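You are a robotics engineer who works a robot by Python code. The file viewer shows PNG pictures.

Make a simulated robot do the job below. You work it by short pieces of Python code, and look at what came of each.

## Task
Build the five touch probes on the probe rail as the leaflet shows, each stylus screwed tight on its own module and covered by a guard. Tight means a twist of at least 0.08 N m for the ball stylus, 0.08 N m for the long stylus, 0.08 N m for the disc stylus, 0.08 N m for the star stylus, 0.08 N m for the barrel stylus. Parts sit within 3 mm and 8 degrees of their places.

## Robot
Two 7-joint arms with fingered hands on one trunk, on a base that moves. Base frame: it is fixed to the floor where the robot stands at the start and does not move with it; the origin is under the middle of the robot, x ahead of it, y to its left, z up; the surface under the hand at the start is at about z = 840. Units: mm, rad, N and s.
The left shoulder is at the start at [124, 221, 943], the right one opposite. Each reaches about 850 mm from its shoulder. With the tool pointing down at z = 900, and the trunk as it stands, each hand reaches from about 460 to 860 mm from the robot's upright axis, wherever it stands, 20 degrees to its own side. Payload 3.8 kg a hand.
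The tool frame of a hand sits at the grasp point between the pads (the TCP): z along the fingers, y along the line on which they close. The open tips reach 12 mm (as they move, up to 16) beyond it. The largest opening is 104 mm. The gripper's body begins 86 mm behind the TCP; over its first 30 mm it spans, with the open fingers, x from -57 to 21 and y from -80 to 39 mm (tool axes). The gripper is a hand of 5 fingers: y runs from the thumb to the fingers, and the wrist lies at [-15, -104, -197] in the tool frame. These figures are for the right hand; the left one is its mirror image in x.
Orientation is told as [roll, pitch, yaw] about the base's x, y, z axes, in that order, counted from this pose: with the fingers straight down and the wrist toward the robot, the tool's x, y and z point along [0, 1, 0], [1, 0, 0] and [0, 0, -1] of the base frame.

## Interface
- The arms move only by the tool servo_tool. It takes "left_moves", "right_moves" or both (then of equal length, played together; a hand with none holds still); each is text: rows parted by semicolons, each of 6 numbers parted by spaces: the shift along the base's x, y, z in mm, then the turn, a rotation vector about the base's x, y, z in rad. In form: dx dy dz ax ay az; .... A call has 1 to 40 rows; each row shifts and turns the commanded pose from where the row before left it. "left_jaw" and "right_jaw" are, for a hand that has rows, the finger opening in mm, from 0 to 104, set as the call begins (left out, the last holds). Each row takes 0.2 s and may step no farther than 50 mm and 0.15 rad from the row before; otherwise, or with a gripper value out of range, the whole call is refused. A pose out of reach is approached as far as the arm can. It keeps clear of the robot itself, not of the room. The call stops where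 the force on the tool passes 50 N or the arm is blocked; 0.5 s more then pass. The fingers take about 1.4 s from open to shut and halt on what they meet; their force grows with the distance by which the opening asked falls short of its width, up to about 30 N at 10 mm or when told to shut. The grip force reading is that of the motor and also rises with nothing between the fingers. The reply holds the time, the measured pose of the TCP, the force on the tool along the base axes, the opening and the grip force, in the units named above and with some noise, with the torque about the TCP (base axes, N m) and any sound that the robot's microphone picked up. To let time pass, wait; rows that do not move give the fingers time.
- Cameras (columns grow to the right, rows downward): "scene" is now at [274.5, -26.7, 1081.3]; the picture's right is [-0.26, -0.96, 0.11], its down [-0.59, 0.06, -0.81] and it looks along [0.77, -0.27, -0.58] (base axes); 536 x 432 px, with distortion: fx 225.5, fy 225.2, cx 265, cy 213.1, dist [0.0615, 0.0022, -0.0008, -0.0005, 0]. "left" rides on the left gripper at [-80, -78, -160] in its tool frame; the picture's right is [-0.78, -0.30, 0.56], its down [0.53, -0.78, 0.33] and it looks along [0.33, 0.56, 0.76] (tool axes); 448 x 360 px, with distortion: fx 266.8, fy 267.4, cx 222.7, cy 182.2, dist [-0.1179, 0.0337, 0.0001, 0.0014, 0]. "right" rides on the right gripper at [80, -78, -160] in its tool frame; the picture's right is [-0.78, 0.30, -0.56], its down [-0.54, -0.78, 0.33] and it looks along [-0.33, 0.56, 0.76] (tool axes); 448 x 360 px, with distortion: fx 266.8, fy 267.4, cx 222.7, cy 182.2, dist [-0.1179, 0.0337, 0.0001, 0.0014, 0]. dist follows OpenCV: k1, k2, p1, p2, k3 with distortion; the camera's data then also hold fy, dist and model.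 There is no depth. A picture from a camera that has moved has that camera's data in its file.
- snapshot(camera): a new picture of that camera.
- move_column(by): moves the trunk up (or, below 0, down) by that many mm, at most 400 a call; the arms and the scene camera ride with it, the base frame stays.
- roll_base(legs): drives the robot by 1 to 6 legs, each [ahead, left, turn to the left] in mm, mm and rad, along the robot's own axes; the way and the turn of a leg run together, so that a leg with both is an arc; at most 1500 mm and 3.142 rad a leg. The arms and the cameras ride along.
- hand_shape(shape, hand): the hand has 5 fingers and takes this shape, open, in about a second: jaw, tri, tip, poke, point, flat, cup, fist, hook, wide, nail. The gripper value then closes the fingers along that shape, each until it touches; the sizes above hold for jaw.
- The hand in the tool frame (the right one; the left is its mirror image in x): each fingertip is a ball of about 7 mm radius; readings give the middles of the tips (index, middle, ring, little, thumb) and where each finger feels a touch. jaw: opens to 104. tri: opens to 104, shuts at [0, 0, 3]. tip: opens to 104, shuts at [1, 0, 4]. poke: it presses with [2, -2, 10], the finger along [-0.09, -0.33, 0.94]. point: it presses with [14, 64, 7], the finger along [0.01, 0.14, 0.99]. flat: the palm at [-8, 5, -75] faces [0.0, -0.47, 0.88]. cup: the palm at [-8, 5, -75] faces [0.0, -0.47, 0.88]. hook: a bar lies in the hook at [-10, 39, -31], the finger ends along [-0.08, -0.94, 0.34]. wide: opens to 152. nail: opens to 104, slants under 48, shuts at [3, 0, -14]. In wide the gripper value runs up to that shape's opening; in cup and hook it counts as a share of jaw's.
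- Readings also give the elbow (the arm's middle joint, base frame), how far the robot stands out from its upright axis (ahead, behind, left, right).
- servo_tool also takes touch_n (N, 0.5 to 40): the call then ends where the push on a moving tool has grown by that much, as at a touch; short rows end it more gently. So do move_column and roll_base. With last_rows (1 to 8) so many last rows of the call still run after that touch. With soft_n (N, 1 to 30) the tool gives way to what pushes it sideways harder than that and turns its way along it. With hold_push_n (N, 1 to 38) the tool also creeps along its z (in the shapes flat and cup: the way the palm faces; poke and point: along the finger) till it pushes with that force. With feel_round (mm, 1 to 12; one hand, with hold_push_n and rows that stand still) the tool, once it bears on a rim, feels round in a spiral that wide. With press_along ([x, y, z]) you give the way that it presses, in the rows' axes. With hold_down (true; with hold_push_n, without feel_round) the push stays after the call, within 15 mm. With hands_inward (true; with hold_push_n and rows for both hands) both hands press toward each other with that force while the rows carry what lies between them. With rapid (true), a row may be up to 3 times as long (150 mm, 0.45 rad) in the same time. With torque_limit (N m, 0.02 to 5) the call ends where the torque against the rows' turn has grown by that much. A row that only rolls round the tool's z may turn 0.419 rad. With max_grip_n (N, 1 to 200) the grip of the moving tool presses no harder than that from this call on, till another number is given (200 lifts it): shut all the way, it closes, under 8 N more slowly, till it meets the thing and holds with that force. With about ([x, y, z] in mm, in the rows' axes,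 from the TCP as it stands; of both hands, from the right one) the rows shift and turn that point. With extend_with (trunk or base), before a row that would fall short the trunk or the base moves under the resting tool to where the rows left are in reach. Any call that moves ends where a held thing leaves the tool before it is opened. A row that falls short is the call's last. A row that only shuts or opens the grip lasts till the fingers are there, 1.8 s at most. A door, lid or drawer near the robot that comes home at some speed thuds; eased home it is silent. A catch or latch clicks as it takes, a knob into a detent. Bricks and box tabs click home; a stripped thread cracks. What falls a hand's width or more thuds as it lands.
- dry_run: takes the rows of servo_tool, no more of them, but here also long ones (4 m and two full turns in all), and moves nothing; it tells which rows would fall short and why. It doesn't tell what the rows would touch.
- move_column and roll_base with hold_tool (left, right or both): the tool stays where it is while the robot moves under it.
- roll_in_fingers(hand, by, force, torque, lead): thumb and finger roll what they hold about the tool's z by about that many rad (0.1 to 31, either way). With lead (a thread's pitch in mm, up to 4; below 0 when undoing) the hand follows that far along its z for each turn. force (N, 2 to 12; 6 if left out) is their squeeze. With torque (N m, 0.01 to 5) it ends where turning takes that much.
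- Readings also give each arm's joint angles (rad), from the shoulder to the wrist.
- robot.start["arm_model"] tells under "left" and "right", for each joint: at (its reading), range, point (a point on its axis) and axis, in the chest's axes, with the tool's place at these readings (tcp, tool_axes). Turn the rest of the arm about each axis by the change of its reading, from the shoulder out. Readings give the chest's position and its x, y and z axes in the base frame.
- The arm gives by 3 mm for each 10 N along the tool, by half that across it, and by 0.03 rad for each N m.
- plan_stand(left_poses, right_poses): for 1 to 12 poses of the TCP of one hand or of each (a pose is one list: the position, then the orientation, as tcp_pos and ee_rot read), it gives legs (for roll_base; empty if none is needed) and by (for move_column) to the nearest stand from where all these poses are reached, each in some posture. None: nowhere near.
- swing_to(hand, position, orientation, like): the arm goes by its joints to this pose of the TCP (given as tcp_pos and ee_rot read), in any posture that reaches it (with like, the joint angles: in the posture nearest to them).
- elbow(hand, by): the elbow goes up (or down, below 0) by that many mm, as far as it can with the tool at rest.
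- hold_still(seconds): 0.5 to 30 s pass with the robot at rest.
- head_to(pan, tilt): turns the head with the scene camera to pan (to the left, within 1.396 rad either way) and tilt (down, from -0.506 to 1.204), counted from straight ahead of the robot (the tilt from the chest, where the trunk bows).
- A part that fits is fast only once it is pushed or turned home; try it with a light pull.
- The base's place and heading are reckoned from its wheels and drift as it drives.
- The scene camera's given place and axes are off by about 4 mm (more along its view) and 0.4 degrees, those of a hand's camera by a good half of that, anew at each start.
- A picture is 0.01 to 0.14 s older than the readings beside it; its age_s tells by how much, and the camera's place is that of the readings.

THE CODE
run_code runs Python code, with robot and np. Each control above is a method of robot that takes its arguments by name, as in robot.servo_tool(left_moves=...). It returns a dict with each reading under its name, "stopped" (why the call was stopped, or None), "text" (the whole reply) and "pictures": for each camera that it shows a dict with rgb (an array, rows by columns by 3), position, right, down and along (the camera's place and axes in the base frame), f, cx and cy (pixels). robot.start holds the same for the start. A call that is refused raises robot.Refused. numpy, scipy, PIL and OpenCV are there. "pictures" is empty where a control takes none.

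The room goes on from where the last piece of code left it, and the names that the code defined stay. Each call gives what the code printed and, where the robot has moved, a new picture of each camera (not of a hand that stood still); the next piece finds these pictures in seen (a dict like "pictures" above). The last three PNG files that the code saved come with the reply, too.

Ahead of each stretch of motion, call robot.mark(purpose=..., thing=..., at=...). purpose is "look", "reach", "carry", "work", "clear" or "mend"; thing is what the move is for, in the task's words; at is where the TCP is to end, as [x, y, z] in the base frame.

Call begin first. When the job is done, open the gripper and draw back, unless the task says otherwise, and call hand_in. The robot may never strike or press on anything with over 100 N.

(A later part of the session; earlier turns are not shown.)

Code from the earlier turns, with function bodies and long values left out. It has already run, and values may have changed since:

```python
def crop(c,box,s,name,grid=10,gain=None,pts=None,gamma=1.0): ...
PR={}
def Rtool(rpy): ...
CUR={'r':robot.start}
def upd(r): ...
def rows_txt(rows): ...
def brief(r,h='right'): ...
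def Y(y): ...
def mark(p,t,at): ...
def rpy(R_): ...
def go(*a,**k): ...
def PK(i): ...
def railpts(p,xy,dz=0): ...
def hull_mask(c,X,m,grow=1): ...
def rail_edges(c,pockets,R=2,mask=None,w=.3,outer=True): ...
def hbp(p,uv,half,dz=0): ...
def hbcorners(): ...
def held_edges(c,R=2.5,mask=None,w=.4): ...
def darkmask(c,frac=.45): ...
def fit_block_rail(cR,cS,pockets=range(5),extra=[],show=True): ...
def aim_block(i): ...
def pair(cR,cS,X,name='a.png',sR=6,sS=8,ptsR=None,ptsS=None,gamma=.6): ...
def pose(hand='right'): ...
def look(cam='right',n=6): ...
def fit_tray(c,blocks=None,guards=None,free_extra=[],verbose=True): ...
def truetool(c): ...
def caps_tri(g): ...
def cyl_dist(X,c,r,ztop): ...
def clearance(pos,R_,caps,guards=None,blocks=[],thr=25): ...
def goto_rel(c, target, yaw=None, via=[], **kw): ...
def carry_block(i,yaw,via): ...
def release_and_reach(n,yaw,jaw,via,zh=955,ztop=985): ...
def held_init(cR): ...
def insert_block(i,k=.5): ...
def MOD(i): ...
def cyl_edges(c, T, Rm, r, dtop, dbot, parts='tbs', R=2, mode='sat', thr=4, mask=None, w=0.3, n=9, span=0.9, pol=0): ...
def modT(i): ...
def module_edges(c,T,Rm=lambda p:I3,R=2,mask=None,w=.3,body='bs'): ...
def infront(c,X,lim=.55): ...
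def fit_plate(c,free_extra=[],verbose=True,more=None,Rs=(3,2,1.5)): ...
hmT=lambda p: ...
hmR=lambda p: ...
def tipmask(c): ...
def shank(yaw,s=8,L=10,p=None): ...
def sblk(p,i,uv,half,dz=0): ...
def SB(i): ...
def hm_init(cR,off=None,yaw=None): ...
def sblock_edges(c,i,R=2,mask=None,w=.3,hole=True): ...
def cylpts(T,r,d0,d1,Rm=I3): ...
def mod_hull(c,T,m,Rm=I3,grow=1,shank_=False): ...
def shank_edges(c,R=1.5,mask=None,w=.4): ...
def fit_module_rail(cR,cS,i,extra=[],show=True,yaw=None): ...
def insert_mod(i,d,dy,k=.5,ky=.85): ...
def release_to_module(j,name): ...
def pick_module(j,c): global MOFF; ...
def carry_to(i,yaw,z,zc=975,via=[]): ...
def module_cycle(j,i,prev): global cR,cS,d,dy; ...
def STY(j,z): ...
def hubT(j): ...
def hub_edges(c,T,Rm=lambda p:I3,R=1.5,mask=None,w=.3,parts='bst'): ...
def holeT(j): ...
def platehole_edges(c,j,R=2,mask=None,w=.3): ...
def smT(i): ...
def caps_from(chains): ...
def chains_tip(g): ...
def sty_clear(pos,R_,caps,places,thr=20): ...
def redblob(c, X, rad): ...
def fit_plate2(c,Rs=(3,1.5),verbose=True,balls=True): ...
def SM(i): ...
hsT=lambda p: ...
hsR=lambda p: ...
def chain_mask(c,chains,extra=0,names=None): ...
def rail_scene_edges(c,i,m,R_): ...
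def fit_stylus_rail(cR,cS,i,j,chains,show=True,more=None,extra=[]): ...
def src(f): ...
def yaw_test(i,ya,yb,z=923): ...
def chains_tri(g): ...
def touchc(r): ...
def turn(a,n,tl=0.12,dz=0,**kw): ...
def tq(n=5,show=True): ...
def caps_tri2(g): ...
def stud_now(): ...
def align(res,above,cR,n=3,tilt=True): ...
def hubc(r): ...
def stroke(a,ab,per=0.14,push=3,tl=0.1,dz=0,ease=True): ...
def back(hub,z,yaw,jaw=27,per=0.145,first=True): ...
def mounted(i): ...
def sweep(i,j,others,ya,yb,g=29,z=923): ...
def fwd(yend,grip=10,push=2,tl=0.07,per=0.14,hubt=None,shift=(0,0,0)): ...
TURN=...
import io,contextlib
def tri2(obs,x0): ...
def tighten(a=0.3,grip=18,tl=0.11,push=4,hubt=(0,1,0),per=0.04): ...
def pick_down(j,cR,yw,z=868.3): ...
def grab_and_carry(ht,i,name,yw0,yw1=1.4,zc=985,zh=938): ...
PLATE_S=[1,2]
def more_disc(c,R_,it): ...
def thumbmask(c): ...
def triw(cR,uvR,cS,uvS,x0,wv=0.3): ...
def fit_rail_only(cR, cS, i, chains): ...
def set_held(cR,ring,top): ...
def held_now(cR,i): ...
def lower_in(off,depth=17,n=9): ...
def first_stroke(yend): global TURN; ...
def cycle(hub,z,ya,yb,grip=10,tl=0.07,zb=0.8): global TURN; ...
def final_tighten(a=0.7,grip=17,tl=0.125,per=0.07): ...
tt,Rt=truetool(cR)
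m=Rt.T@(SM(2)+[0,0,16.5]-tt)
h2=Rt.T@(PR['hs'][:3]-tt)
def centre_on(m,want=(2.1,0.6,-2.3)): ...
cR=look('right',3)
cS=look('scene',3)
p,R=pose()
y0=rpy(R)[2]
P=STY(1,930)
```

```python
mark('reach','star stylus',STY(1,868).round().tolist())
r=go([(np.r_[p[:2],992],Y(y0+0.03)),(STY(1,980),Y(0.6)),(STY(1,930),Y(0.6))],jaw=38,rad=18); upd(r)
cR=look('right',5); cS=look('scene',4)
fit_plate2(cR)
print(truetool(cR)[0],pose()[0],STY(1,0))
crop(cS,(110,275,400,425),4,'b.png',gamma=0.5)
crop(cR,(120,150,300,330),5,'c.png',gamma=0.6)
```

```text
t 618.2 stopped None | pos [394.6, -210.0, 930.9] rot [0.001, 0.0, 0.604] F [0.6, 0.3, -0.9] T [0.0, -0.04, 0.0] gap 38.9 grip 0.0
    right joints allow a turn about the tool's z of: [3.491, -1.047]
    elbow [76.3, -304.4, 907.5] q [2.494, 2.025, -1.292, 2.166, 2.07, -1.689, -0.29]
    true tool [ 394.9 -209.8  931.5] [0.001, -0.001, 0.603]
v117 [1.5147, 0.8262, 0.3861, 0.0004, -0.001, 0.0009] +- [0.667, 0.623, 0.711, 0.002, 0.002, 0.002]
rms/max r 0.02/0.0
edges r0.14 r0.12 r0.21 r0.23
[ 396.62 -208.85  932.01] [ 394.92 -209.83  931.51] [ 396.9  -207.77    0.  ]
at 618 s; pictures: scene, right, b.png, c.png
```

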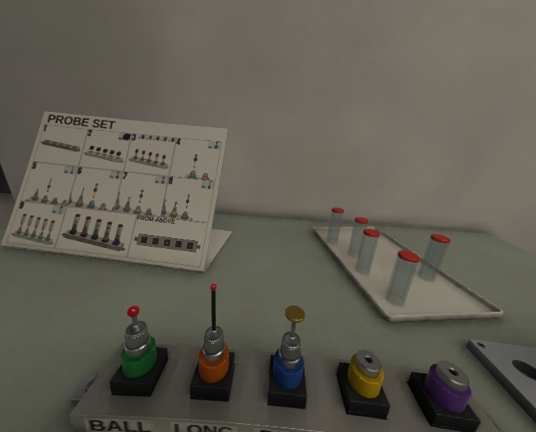

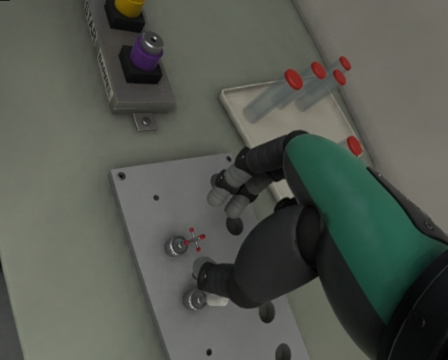

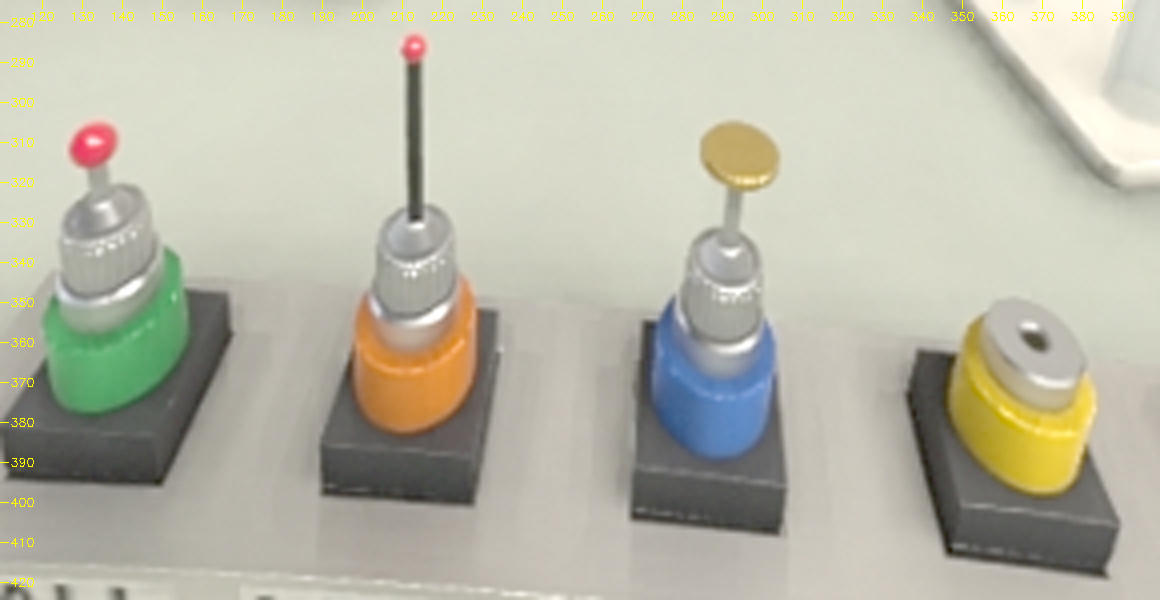

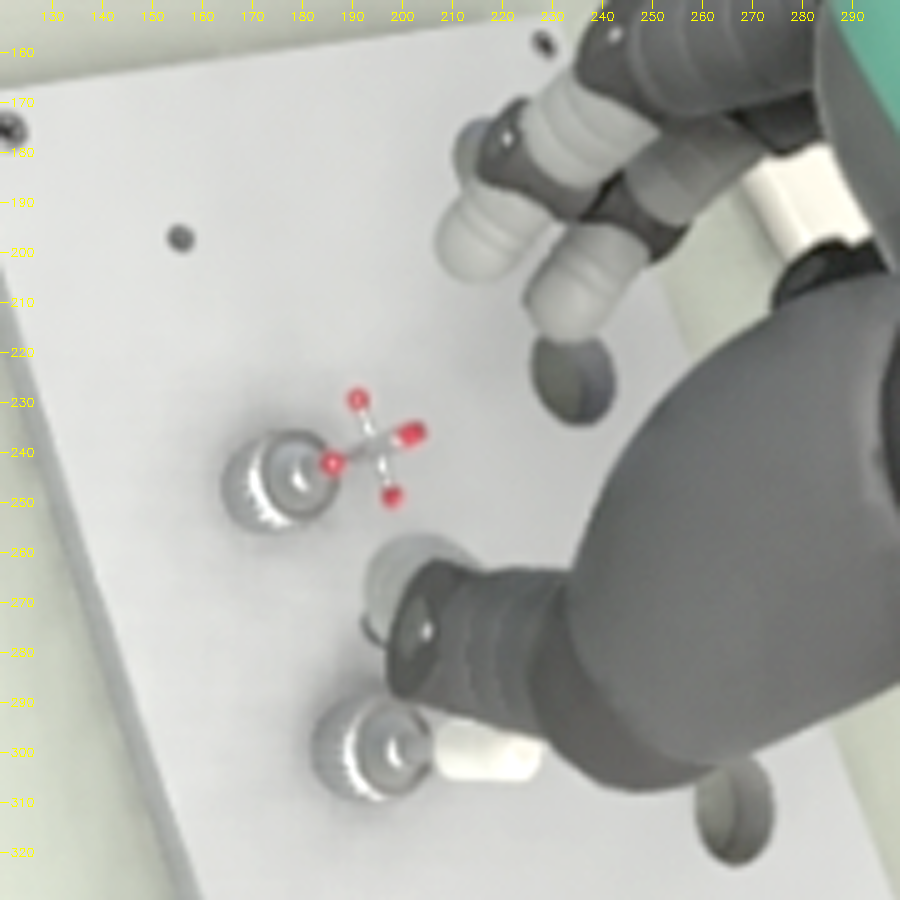

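```python
def pick_down(j,cR,yw,z=868.3,jaw=28):
    tg=STY(j,z)-1.2*Y(yw)[:,1]-0.3*Y(yw)[:,0]
    r=goto_rel(cR,tg,yw,step=18,jaw=jaw); upd(r)
    c=look('right',4)
    fit_plate2(c)
    tt,Rt=truetool(c); ht=Rt.T@(STY(j,855.6+14.7)-tt)
    print(tt,pose()[0],'hub top in tool',ht)
    crop(c,(160,170,290,300),7,'c.png',gamma=0.6)
    return c,ht
cR,ht=pick_down(1,cR,0.6,jaw=34)
```

```text
t 619.6 stopped None | pos [395.5, -207.5, 867.2] rot [0.003, 0.0, 0.604] F [-0.3, 0.9, 0.6] T [0.02, -0.01, 0.03] gap 33.7 grip 0.1
    right joints allow a turn about the tool's z of: [0.524, -1.396]
    elbow [39.9, -284.4, 887.2] q [2.435, 2.187, -1.429, 2.281, 2.002, -1.539, -0.407]
    true tool [ 395.3 -207.5  867. ] [0.003, -0.0, 0.604]
v118 [0.6163, -0.1873, 0.1737, -0.0003, -0.0004, 0.0002] +- [0.51, 0.541, 0.576, 0.002, 0.002, 0.002]
rms/max r 0.03/0.0
edges r0.10 r0.11 r0.11 r0.12
[ 395.95 -207.75  867.19] [ 395.27 -207.54  866.97] hub top in tool [-0.55  0.76 -3.11]
at 620 s; pictures: scene, right, c.png
```

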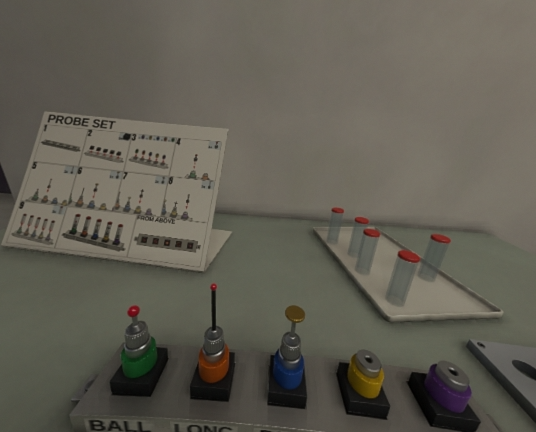

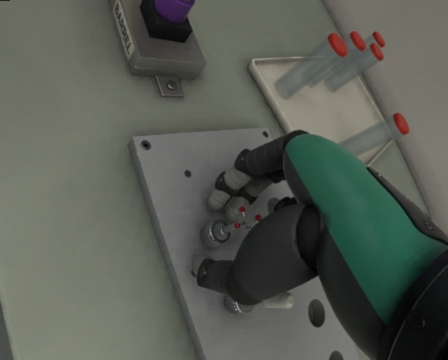

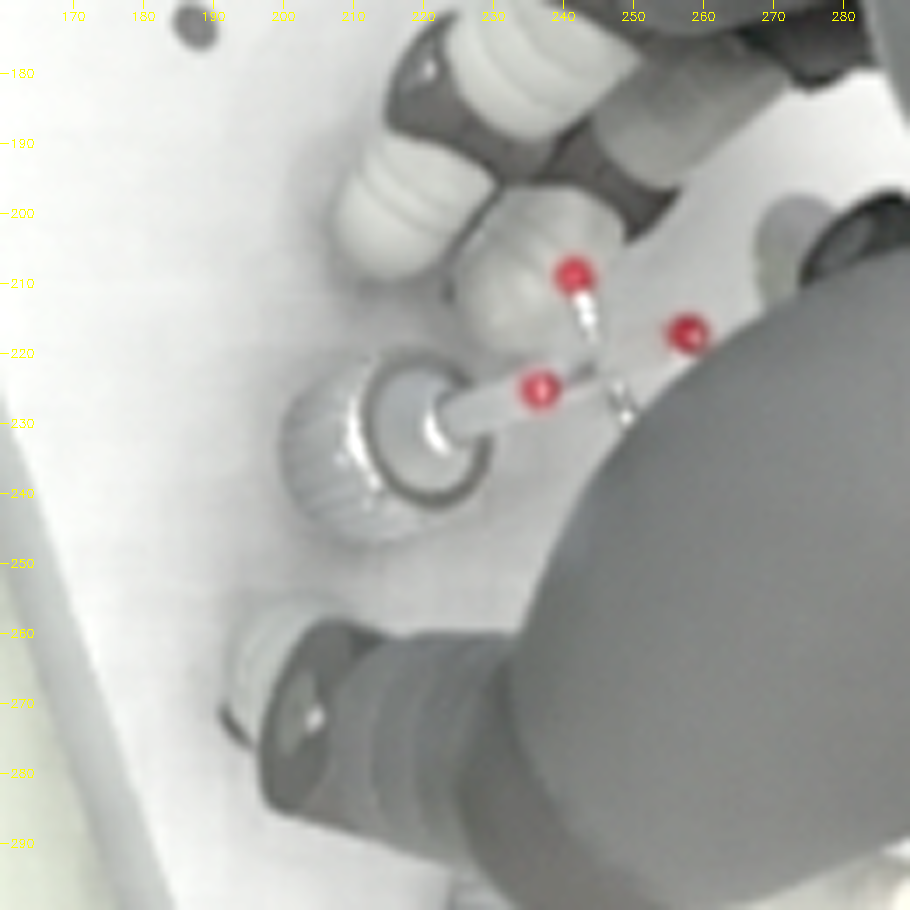

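```python
r=grab_and_carry(ht,3,'star stylus',0.6,yw1=1.25,zc=975,zh=936)
PLATE_S=[2]
cR=look('right',5); cS=look('scene',5)
SOFF=np.array([0,0,-3.5])
res=fit_stylus_rail(cR,cS,3,4,chains_tri(12))
pair(cR,cS,SM(3)+np.array([0,0,28]),name='b.png',sR=8,sS=8)
print(res,PR['hs'],PR['sm3'],SM(3),truetool(cR)[0],pose()[0])
```

```text
t 621.3 stopped None | pos [395.0, -209.2, 866.5] rot [0.001, 0.0, 0.604] F [0.1, 0.0, 0.7] T [-0.01, -0.01, -0.02] gap 11.1 grip 9.5
    right_mean force: [-0.02, 0.08, 0.0]
    right_touch: [[6.6, 9.0, 4.3], [-5.8, 9.2, 3.4], -, -, [-0.5, -6.5, 2.8]]
    right joints allow a turn about the tool's z of: [0.698, -1.396]
(array([-0.3 ,  1.96,  3.3 ]), np.float64(14.066415316921876))
t 624.2 stopped None | pos [464.9, 49.1, 937.6] rot [0.0, 0.002, 1.246] F [-0.4, 0.6, -1.5] T [0.02, 0.03, -0.01] gap 10.1 grip 8.8
    right_touch: [[6.4, 9.2, 3.6], [-7.1, 8.9, 3.7], -, -, [-0.9, -5.5, 3.1]]
    right joints allow a turn about the tool's z of: [2.618, -2.443]
    elbow [271.2, -300.5, 993.9] q [2.307, 1.274, -1.292, 2.21, 2.154, -1.34, -0.185]
    true tool [464.2  48.1 938.2] [0.001, 0.002, 1.245]
v119 [1.5624, 0.6076, -0.282, -0.0003, -0.0004, 0.0009] +- [0.498, 0.47, 0.637, 0.002, 0.002, 0.002]
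hs [466.3076, 49.3836, 939.6393, -0.0149, -0.0149] +- [0.726, 0.572, 0.782, 0.055, 0.054]
sm3 [0.1037, -0.2438, 1.2715] +- [0.232, 0.217, 0.335]
rms/max 
edges r0.39 r0.48 r0.43 r0.69 s1.13 s0.38 s0.42 s0.47 s0.13 s0.53 s0.40 s0.27 s0.53 s0.24 s0.47 s0.38 s0.25 s0.60 s0.51 s0.26 s0.25 s0.50 s0.79 s0.58 r0.71 r1.27 r1.20 s0.63 s0.81 s0.40
to go [-2.23  0.22 -8.79] tilt [-0.015, -0.015] hub top in tool [-0.34  0.74 -1.75]
[-2.23  0.22 -8.79] [466.31  49.38 939.64  -0.01  -0.01] [ 0.1  -0.24  1.27] [464.39  49.29 910.15] [465.75  48.78 937.9 ] [464.16  48.14 938.15]
at 624 s; pictures: scene, right, a.png, b.png
```

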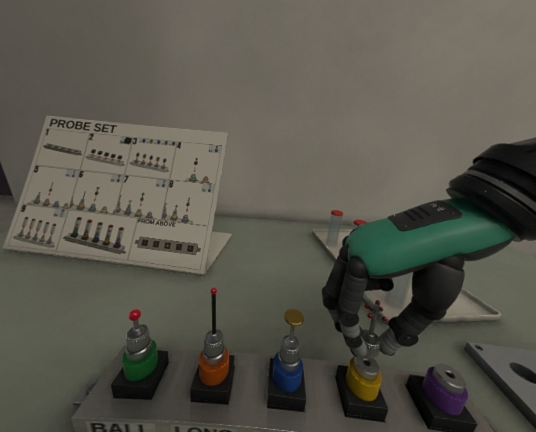

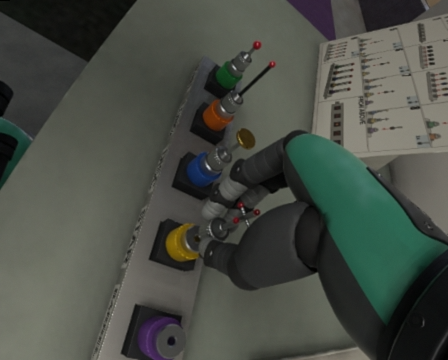

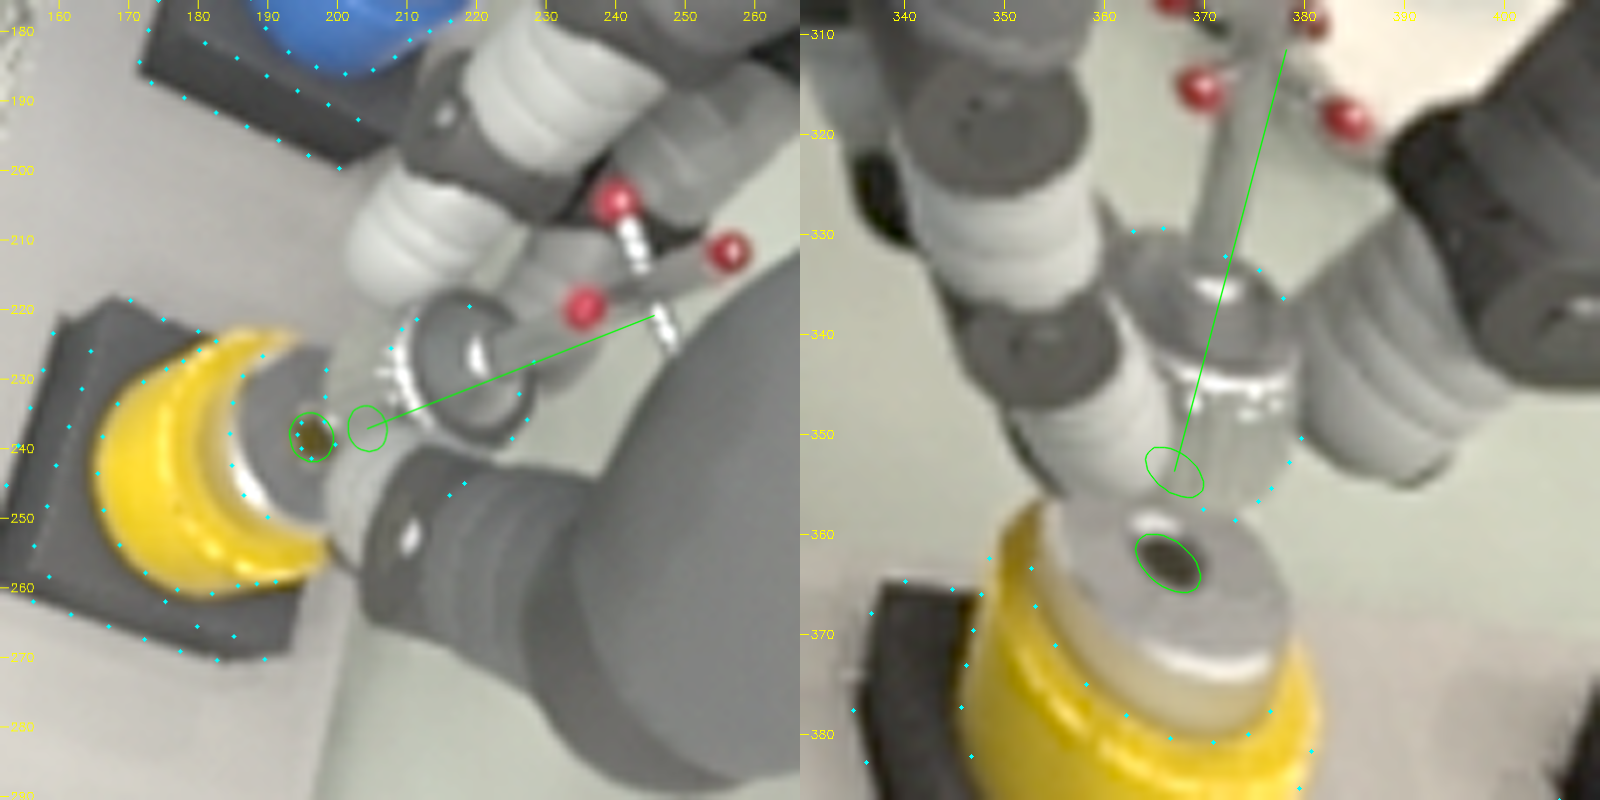

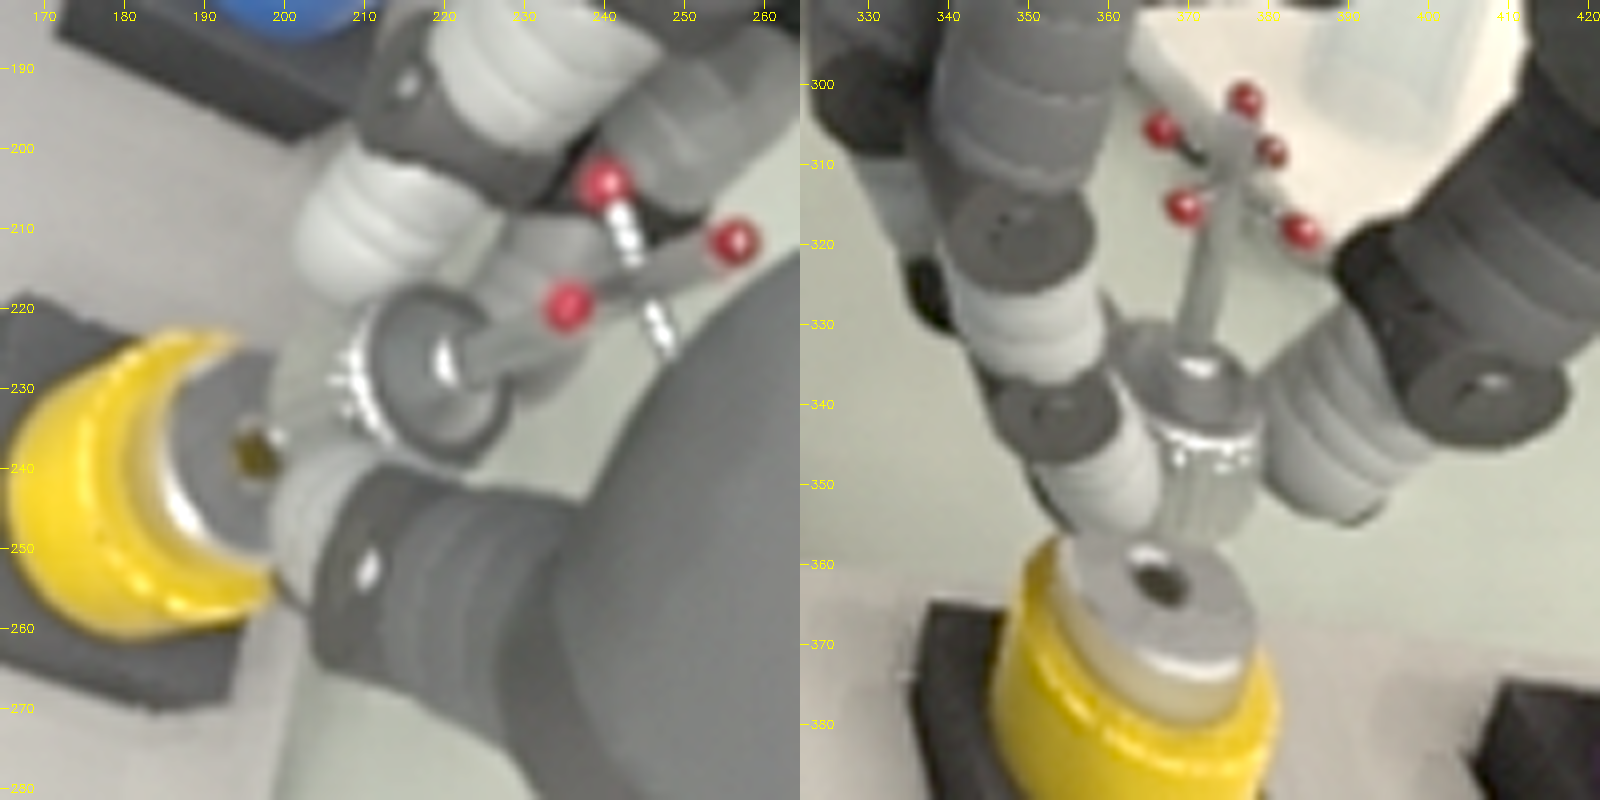

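```python
a,fa=triw(cR,(219.8,228.4),cS,(370.6,337.2),[465,49,940]); print(a,fa)
t_,ft=triw(cR,(256.3,211.7),cS,(377.2,301.9),[465,49,980],wv=1); print(t_,ft)
c_,fc=triw(cR,(245,217.2),cS,(375.15,311.95),[465,49,970],wv=1); print(c_,fc)
print(triw(cR,(240.2,204.4),cS,(366.6,305.6),[465,49,970],wv=1),triw(cR,(235.4,219.8),cS,(369.6,315.4),[465,49,970],wv=1))
set_held(cR,a,t_); off,ax,ab=held_now(cR,3)
print((c_-a)/np.linalg.norm(c_-a))
```

```text
[465.53  50.97 941.9 ] [-0.07  0.01 -0.02 -0.25]
[465.93  53.07 980.68] [ 0.13 -0.02  0.03  0.17]
[466.03  52.41 969.68] [ 0.03 -0.    0.01  0.03]
(array([464.87,  60.52, 971.42]), array([ 5.06, -0.66,  1.1 ,  6.12])) (array([468.04,  53.65, 960.04]), array([ 2.88, -0.36,  0.66,  3.37]))
ring in tool [ 0.9   1.99 -4.01] axis in tool [ 0.01  0.05 -1.  ]
stud to hole [ -0.93  -0.56 -11.08] axis [0.01 0.05 1.  ] hub gap 17.05
[0.02 0.05 1.  ]
at 624 s; pictures: none, as the robot has not moved
```

```python
def lower_in2(off,ax,ab,frac=0.8,depth=18):
    rv=np.array([ax[1],-ax[0],0])*frac
    rows=[np.r_[off[0]/2,off[1]/2,-3,rv/2]]*2
    r=robot.servo_tool(right_moves=rows_txt(rows),about=[float(x) for x in ab]); upd(r)
    return r
r=lower_in2(off,ax,ab)
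cR=look('right',4); cS=look('scene',4)
with contextlib.redirect_stdout(io.StringIO()): fit_stylus_rail(cR,cS,3,4,chains_tri(12))
off,ax,ab=held_now(cR,3)
if np.hypot(*off[:2])<2.2:
    rows=[np.r_[off[0]/2,off[1]/2,-1,0,0,0]]*2+[np.r_[0,0,-1.5,0,0,0]]*7
    r=robot.servo_tool(right_moves=rows_txt(rows),touch_n=2.5); upd(r); brief(r); print(r['right_elbow'])
    cR=look('right',4); cS=look('scene',4)
    with contextlib.redirect_stdout(io.StringIO()): fit_stylus_rail(cR,cS,3,4,chains_tri(12))
    off,ax,ab=held_now(cR,3); print(truetool(cR)[0],pose()[0])
    print(robot.dry_run(right_moves=rows_txt([np.r_[0,0,0,0,0,-0.14]]*22))['text'][:200])
    print(sweep(3,1,[(2,4)],1.5,-1.7))
```

```text
stud to hole [ 1.55  0.51 -3.92] axis [0.01 0.01 1.  ] hub gap 9.92
t 626.7 stopped stopped in row 6 (right hand): the force on the tool changed by as much as was asked; the commanded pose now lies on the row's line, as far along as the tool got | pos [464.8, 48.3, 926.1] rot [0.009, -0.038, 1.247] F [-0.7, -0.1, -0.7] T [0.01, -0.01, -0.01] gap 10.1 grip 8.9
    right_touch: [[6.4, 8.2, 4.6], [-6.4, 9.1, 3.9], -, -, [0.3, -6.4, 3.5]]
    right joints allow a turn about the tool's z of: [2.967, -2.793]
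    stopped in row 6 (right hand): the force on the tool changed by as much as was asked; the commanded pose now lies on the row's line, as far along as the tool got
[264.5, -302.3, 985.2]
stud to hole [-0.46  0.22  0.68] axis [0.   0.01 1.  ] hub gap 5.32
[465.88  48.4  926.19] [464.2   48.26 926.08]
right hand would fall short: row 22 (row 22: joint 1, 6 at its end (1 is at the shoulder); short by 2.0 mm and 0.14 rad; the last pose is in reach with the trunk moved by 50.0 mm; with extend_with the
{'disc': (12.9, 'thumb', np.float64(-1.7)), 'star': (5.9, 'ring', np.float64(1.5))}
at 627 s; pictures: scene, right, a.png
```

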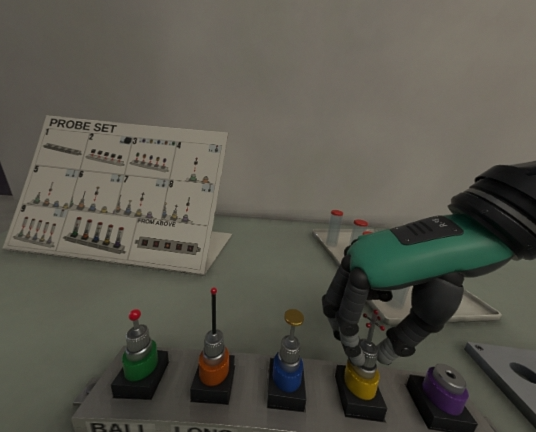

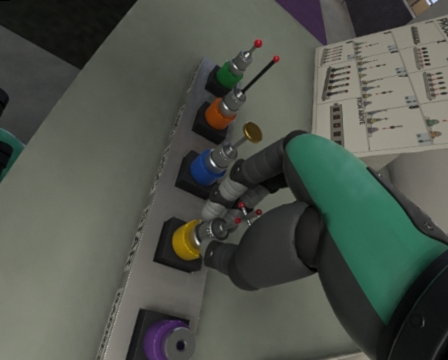

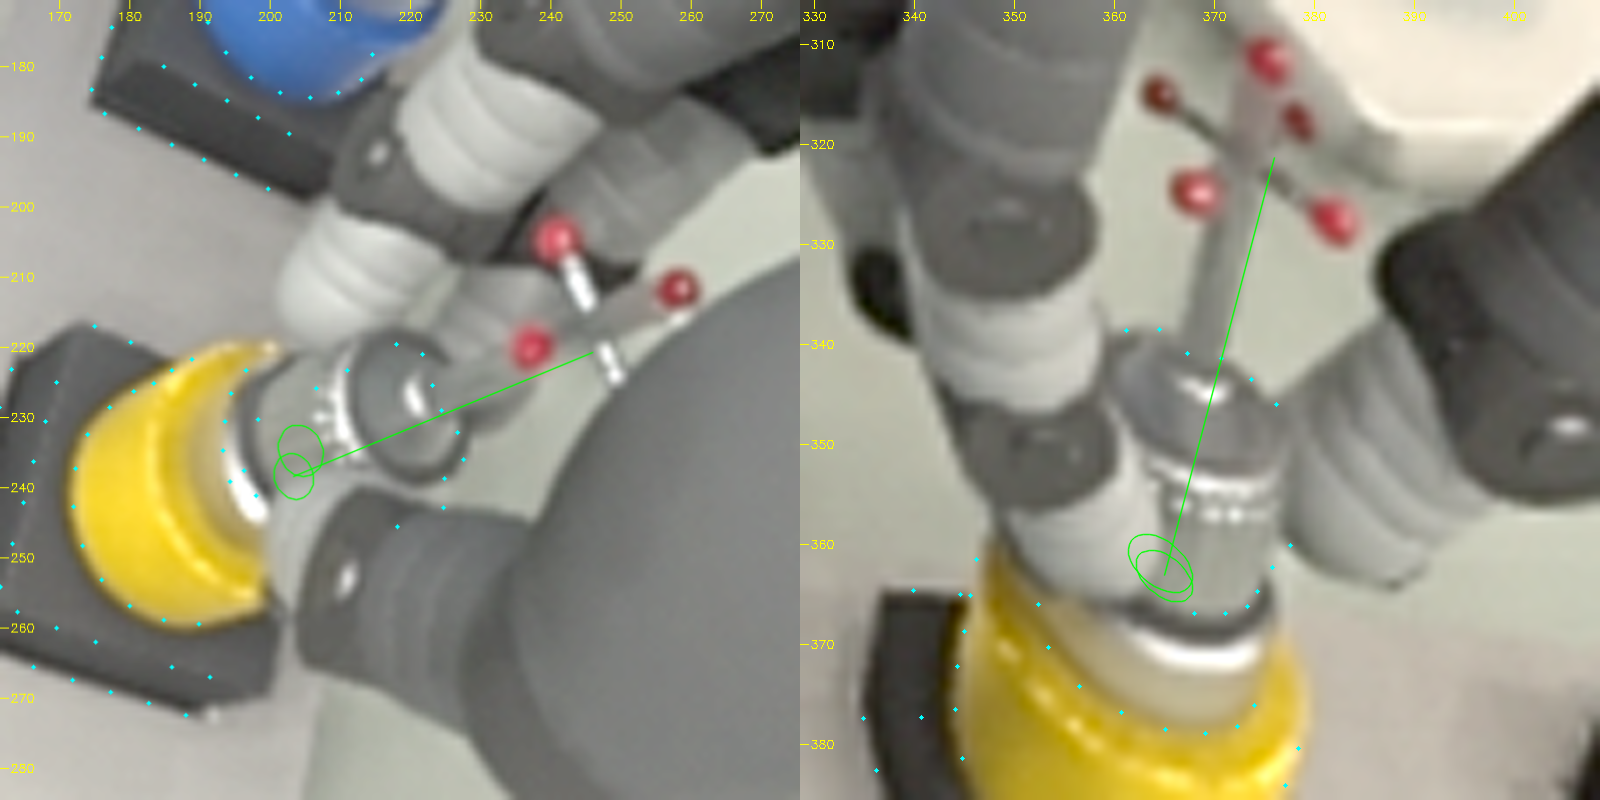

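```python
h=hubc(CUR['r'])[0]; p,R=pose(); HB=(p+R@h)[:2]; print(h,HB)
mark('work','star stylus',[464,49,925])
r=first_stroke(-1.55)
cR=look('right',4); cS=look('scene',4)
with contextlib.redirect_stdout(io.StringIO()): fit_stylus_rail(cR,cS,3,4,chains_tri(12),show=False)
held_now(cR,3)
pair(cR,cS,SM(3)+np.array([0,0,10]),sR=8,sS=10)
```

```text
[-0.2  2.   3.3] [465.04  50.22]
t 631.5 None pos [465.4, 52.6, 924.6] rot [0.006, -0.048, -1.556] F [-1.2, -0.8, 2.7] T [0.02, 0.01, 0.03] grip 9.2 gap 9.9 hub [-0.   1.3] elb [339.9, -140.0, 1163.4] []
TURN 2.8014762757168024 hub at [465.75  50.86 921.99]
stud to hole [-0.44 -0.49  1.23] axis [ 0. -0.  1.] hub gap 4.77
at 632 s; pictures: scene, right, a.png
```

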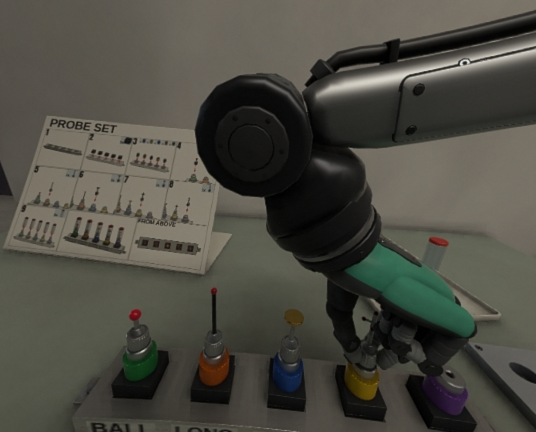

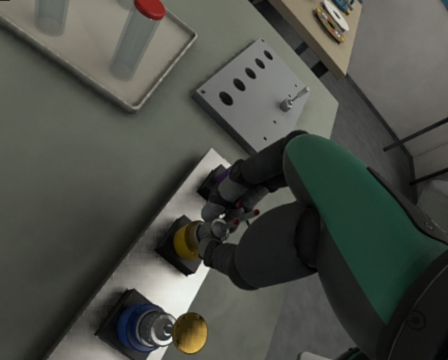

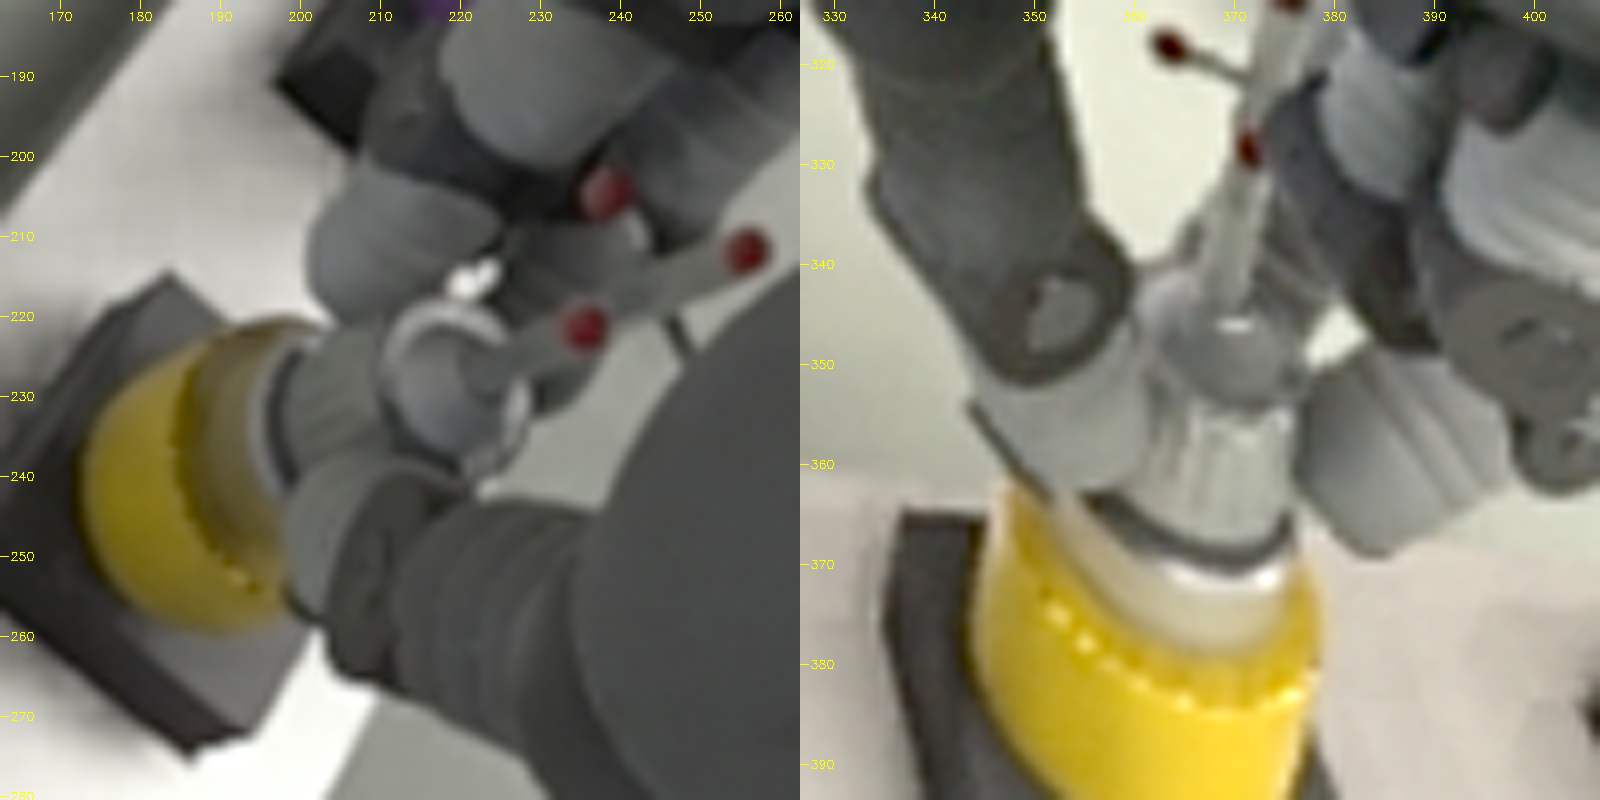

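```python
r=robot.servo_tool(right_moves='0 0 0 0 0 0',right_jaw=21); upd(r); brief(r)
cR=look('right',4); cS=look('scene',4)
pair(cR,cS,SM(3)+np.array([0,0,16]),sR=8,sS=9)
```

```text
t 633.0 stopped None | pos [465.7, 52.2, 924.1] rot [0.004, -0.047, -1.548] F [0.2, -0.2, 0.5] T [-0.03, 0.01, 0.01] gap 19.9 grip 0.1
    right_mean force: [-0.41, -0.05, 0.82]
    right joints allow a turn about the tool's z of: [0.175, -5.585]
at 633 s; pictures: scene, right, a.png
```

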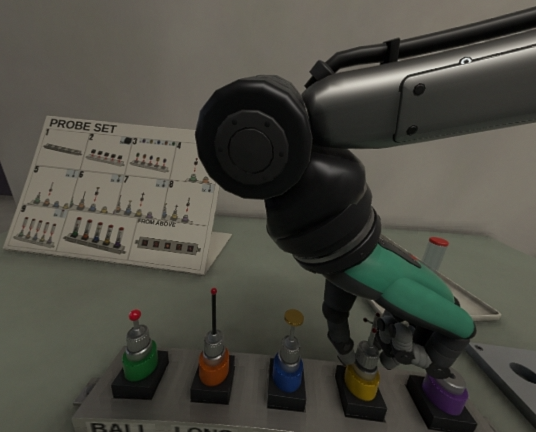

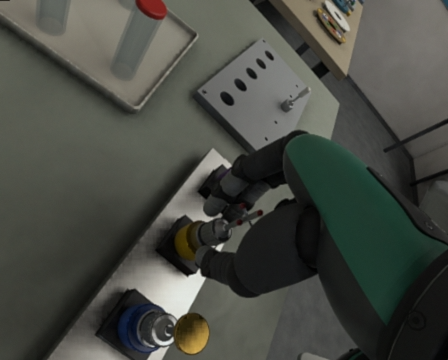

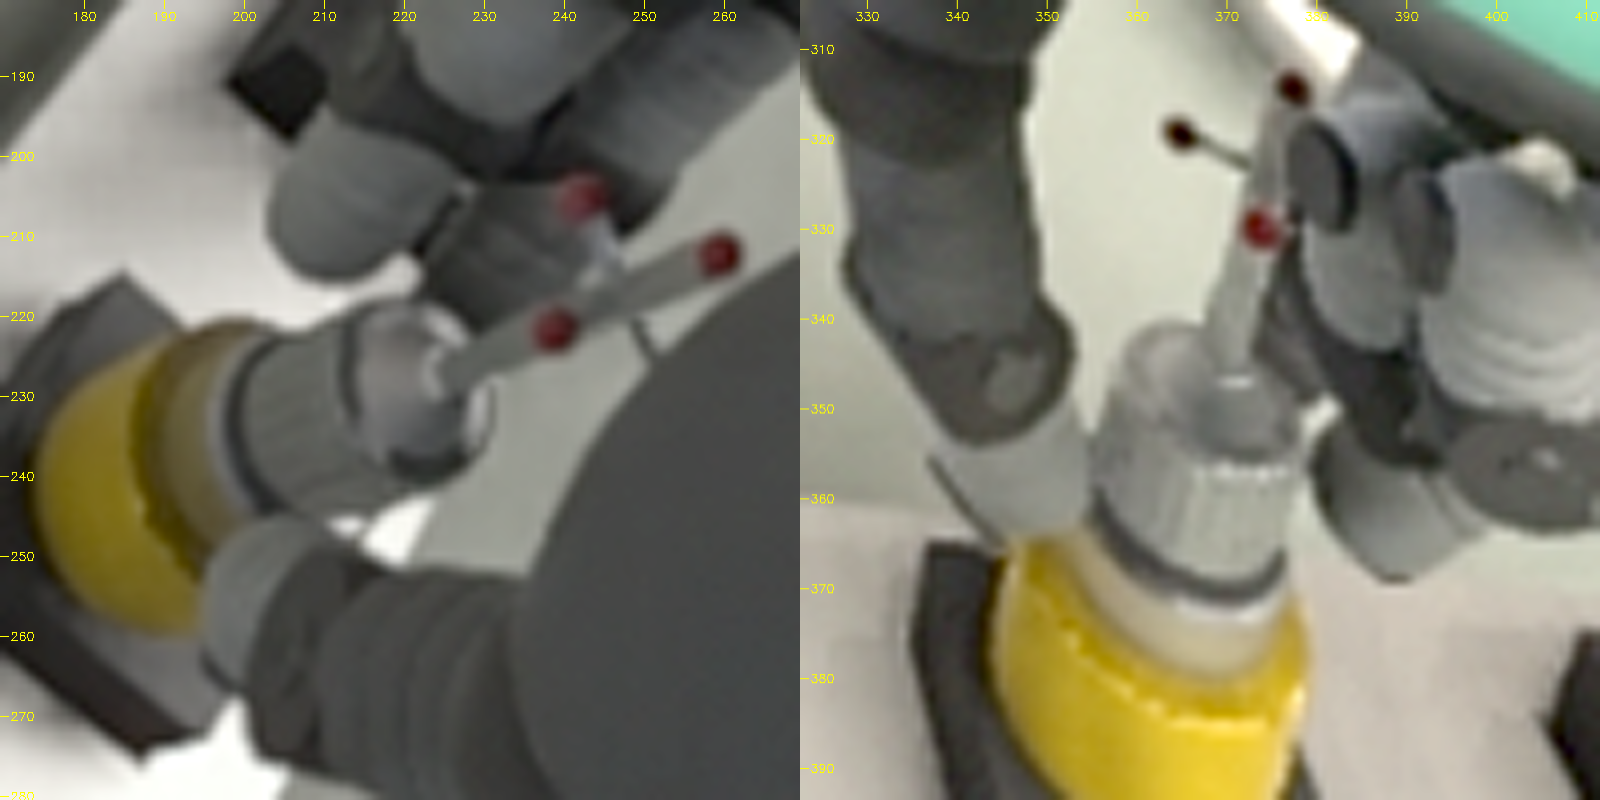

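```python
HT=np.array([-0.3,1.0,0]); HB=np.array([464.2,49.1])
for k in range(2):
    s=cycle(HB,926.0-0.1*TURN,1.25,-1.6,zb=1.5)
    if s: print(s); break
cR=look('right',4); cS=look('scene',4)
pair(cR,cS,SM(3)+np.array([0,0,10]),sR=8,sS=10)
```

```text
back t 638.1 None pos [463.0, 46.8, 928.8] err [-0.6 -1.1  1.8] rot [-0.002, 0.003, 1.254] F [-0.5, 0.1, -0.4] gap 25.9 elb [263.0, -301.9, 994.0] q6 -1.312
fwd t 644.4 None pos [465.3, 51.9, 924.3] turned 2.86 F [-0.8, 1.1, 2.8] T [-0.02, -0.02, 0.03] grip 9.8 gap 14.0 hub [-0.   2.8] [465.1  48.2 921.8] touch [[5.2, 9.5, 4.0], [-5.2, 10.8, 2.6], [-0.2, -6.1, 1.6]] elb [340.9, -154.4, 1158.4] []
TURN 5.7
  back t 650.2 None pos [462.8, 48.6, 924.0] err [-0.7  0.5 -2. ] rot [-0.001, 0.006, 1.256] F [-0.5, 0.0, -0.1] gap 25.8 elb [264.9, -301.2, 998.4] q6 -1.299
fwd t 656.6 None pos [463.8, 51.0, 924.7] turned 2.86 F [-0.1, -1.1, 0.8] T [-0.01, 0.02, 0.04] grip 9.6 gap 8.9 hub [-0.6 -0.4] [464.4  50.7 921.4] touch [[5.2, 5.7, 3.9], [-7.6, 7.2, 4.3], [-0.9, -8.4, 2.7]] elb [340.9, -151.8, 1153.0] []
TURN 8.5
at 657 s; pictures: scene, right, a.png
```

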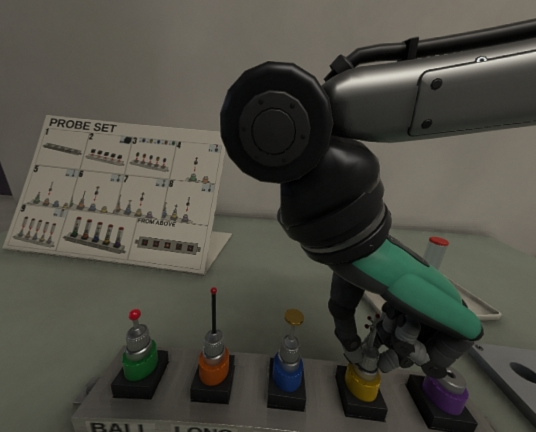

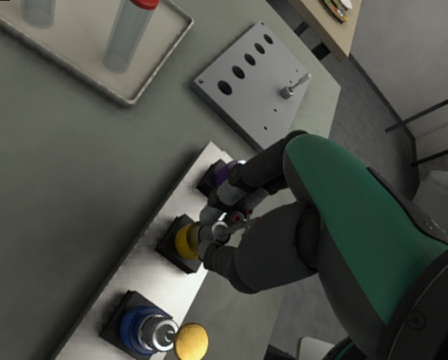

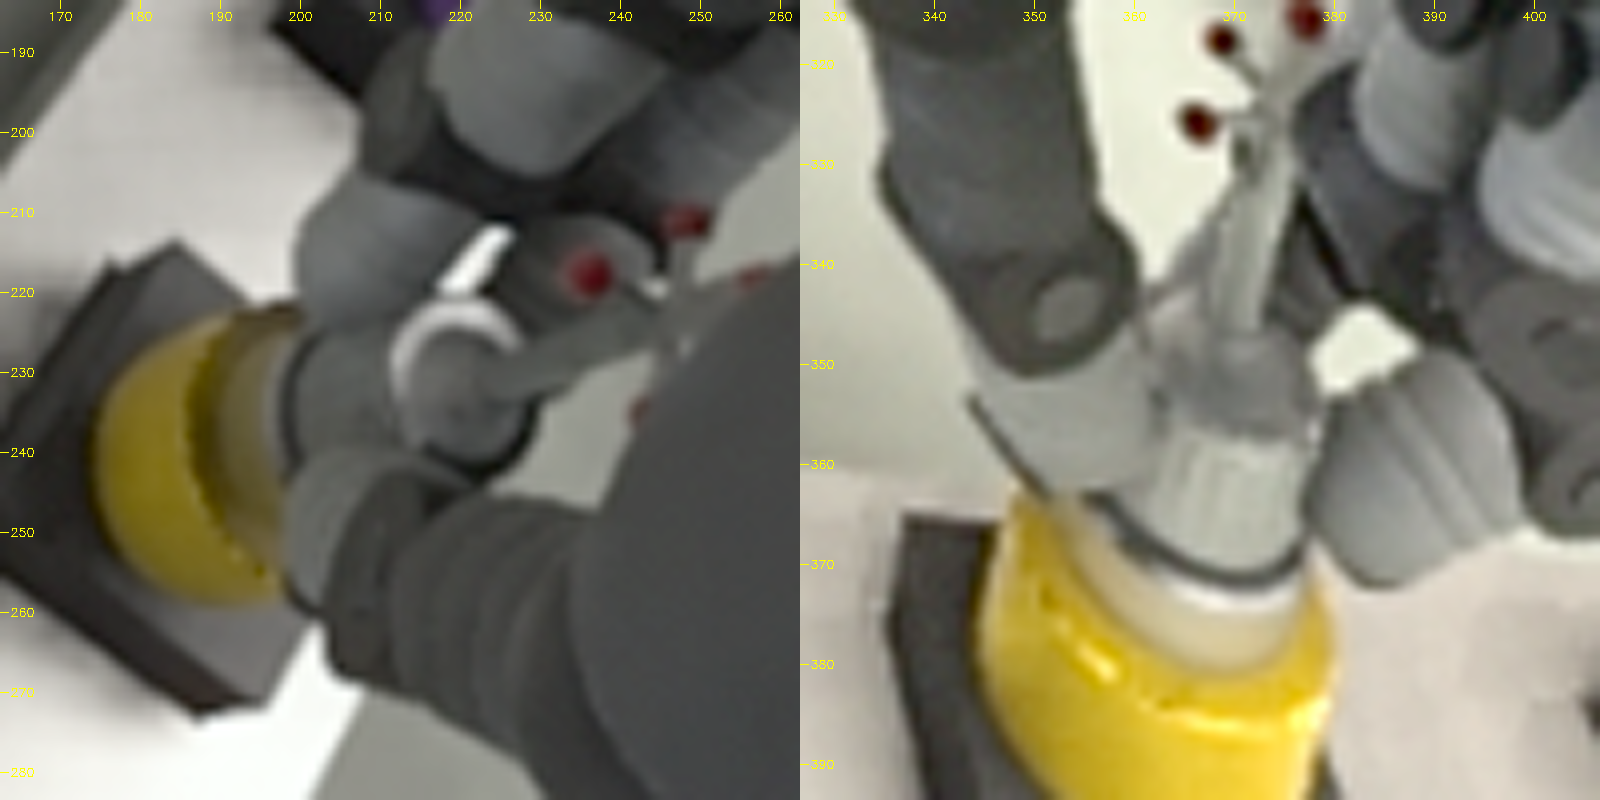

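```python
for k in range(5):
    s=cycle(HB,926.0-0.1*TURN,1.25,-1.6,zb=1.3)
    if s: print(s); break
cR=look('right',3); cS=look('scene',3)
pair(cR,cS,SM(3)+np.array([0,0,10]),sR=8,sS=10)
```

```text
back t 663.0 None pos [462.1, 48.9, 925.2] err [-1.5  0.1 -0.3] rot [-0.008, 0.004, 1.251] F [-0.1, 0.3, 0.4] gap 27.1 elb [268.3, -302.3, 998.2] q6 -1.3
fwd t 669.5 None pos [464.6, 49.5, 924.3] turned 2.86 F [0.6, -0.8, 3.2] T [-0.03, -0.02, 0.03] grip 9.3 gap 9.9 hub [-1.3 -0.2] [463.2  50.3 921.7] touch [[4.8, 5.8, 4.0], [-6.3, 6.1, 3.3], [-0.9, -8.4, 1.8]] elb [340.3, -150.9, 1154.0] []
TURN 11.4
  back t 675.8 None pos [462.4, 48.4, 926.3] err [-1.7 -0.2  0.5] rot [-0.006, -0.004, 1.255] F [-0.4, -0.1, -0.2] gap 26.9 elb [266.2, -299.0, 1000.5] q6 -1.293
fwd t 683.1 None pos [463.5, 51.7, 923.5] turned 2.85 F [-1.4, -0.9, 2.8] T [-0.07, 0.04, 0.02] grip 9.9 gap 9.7 hub [2.8 0.1] [467.5  50.6 920.8] touch [[7.7, 8.6, 4.8], [-5.2, 5.3, 6.7], [1.0, -8.1, 3.2]] elb [341.0, -151.8, 1154.0] []
TURN 14.2
  back t 688.7 None pos [464.1, 49.4, 924.1] err [ 0.3  1.2 -1.2] rot [0.004, 0.006, 1.253] F [0.1, -0.8, -0.3] gap 27.4 elb [267.4, -297.7, 996.3] q6 -1.295
fwd t 695.4 None pos [464.2, 49.4, 923.4] turned 2.86 F [-0.9, -0.3, 2.9] T [0.01, 0.02, 0.04] grip 10.1 gap 9.4 hub [-0.1 -0.3] [465.4  49.7 920.7] touch [[5.8, 7.5, 4.4], [-5.0, 7.9, 5.5], [0.1, -8.5, 3.3]] elb [340.4, -152.0, 1153.7] []
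TURN 17.1
  back t 701.1 None pos [464.3, 49.8, 924.3] err [ 0.4  0.7 -1.3] rot [-0.002, 0.005, 1.258] F [-0.3, 0.4, 0.9] gap 27.8 elb [265.7, -302.2, 999.1] q6 -1.3
fwd t 707.3 stopped in row 21 (right hand): the torque grew by the amount asked; the commanded pose is now the measured one pos [465.0, 49.6, 923.6] turned 2.49 F [-0.2, -0.8, 2.3] T [-0.01, -0.01, 0.07] grip 10.0 gap 8.4 hub [-1.3 -1. ] [463.7  50.2 920.7] touch [[4.5, 6.2, 3.9], [-5.6, 8.4, 4.5], [-1.0, -9.3, 3.7]] elb [340.8, -177.4, 1135.2] []
TURN 19.6
stopped in row 21 (right hand): the torque grew by the amount asked; the commanded pose is now the measured one
at 707 s; pictures: scene, right, a.png
```

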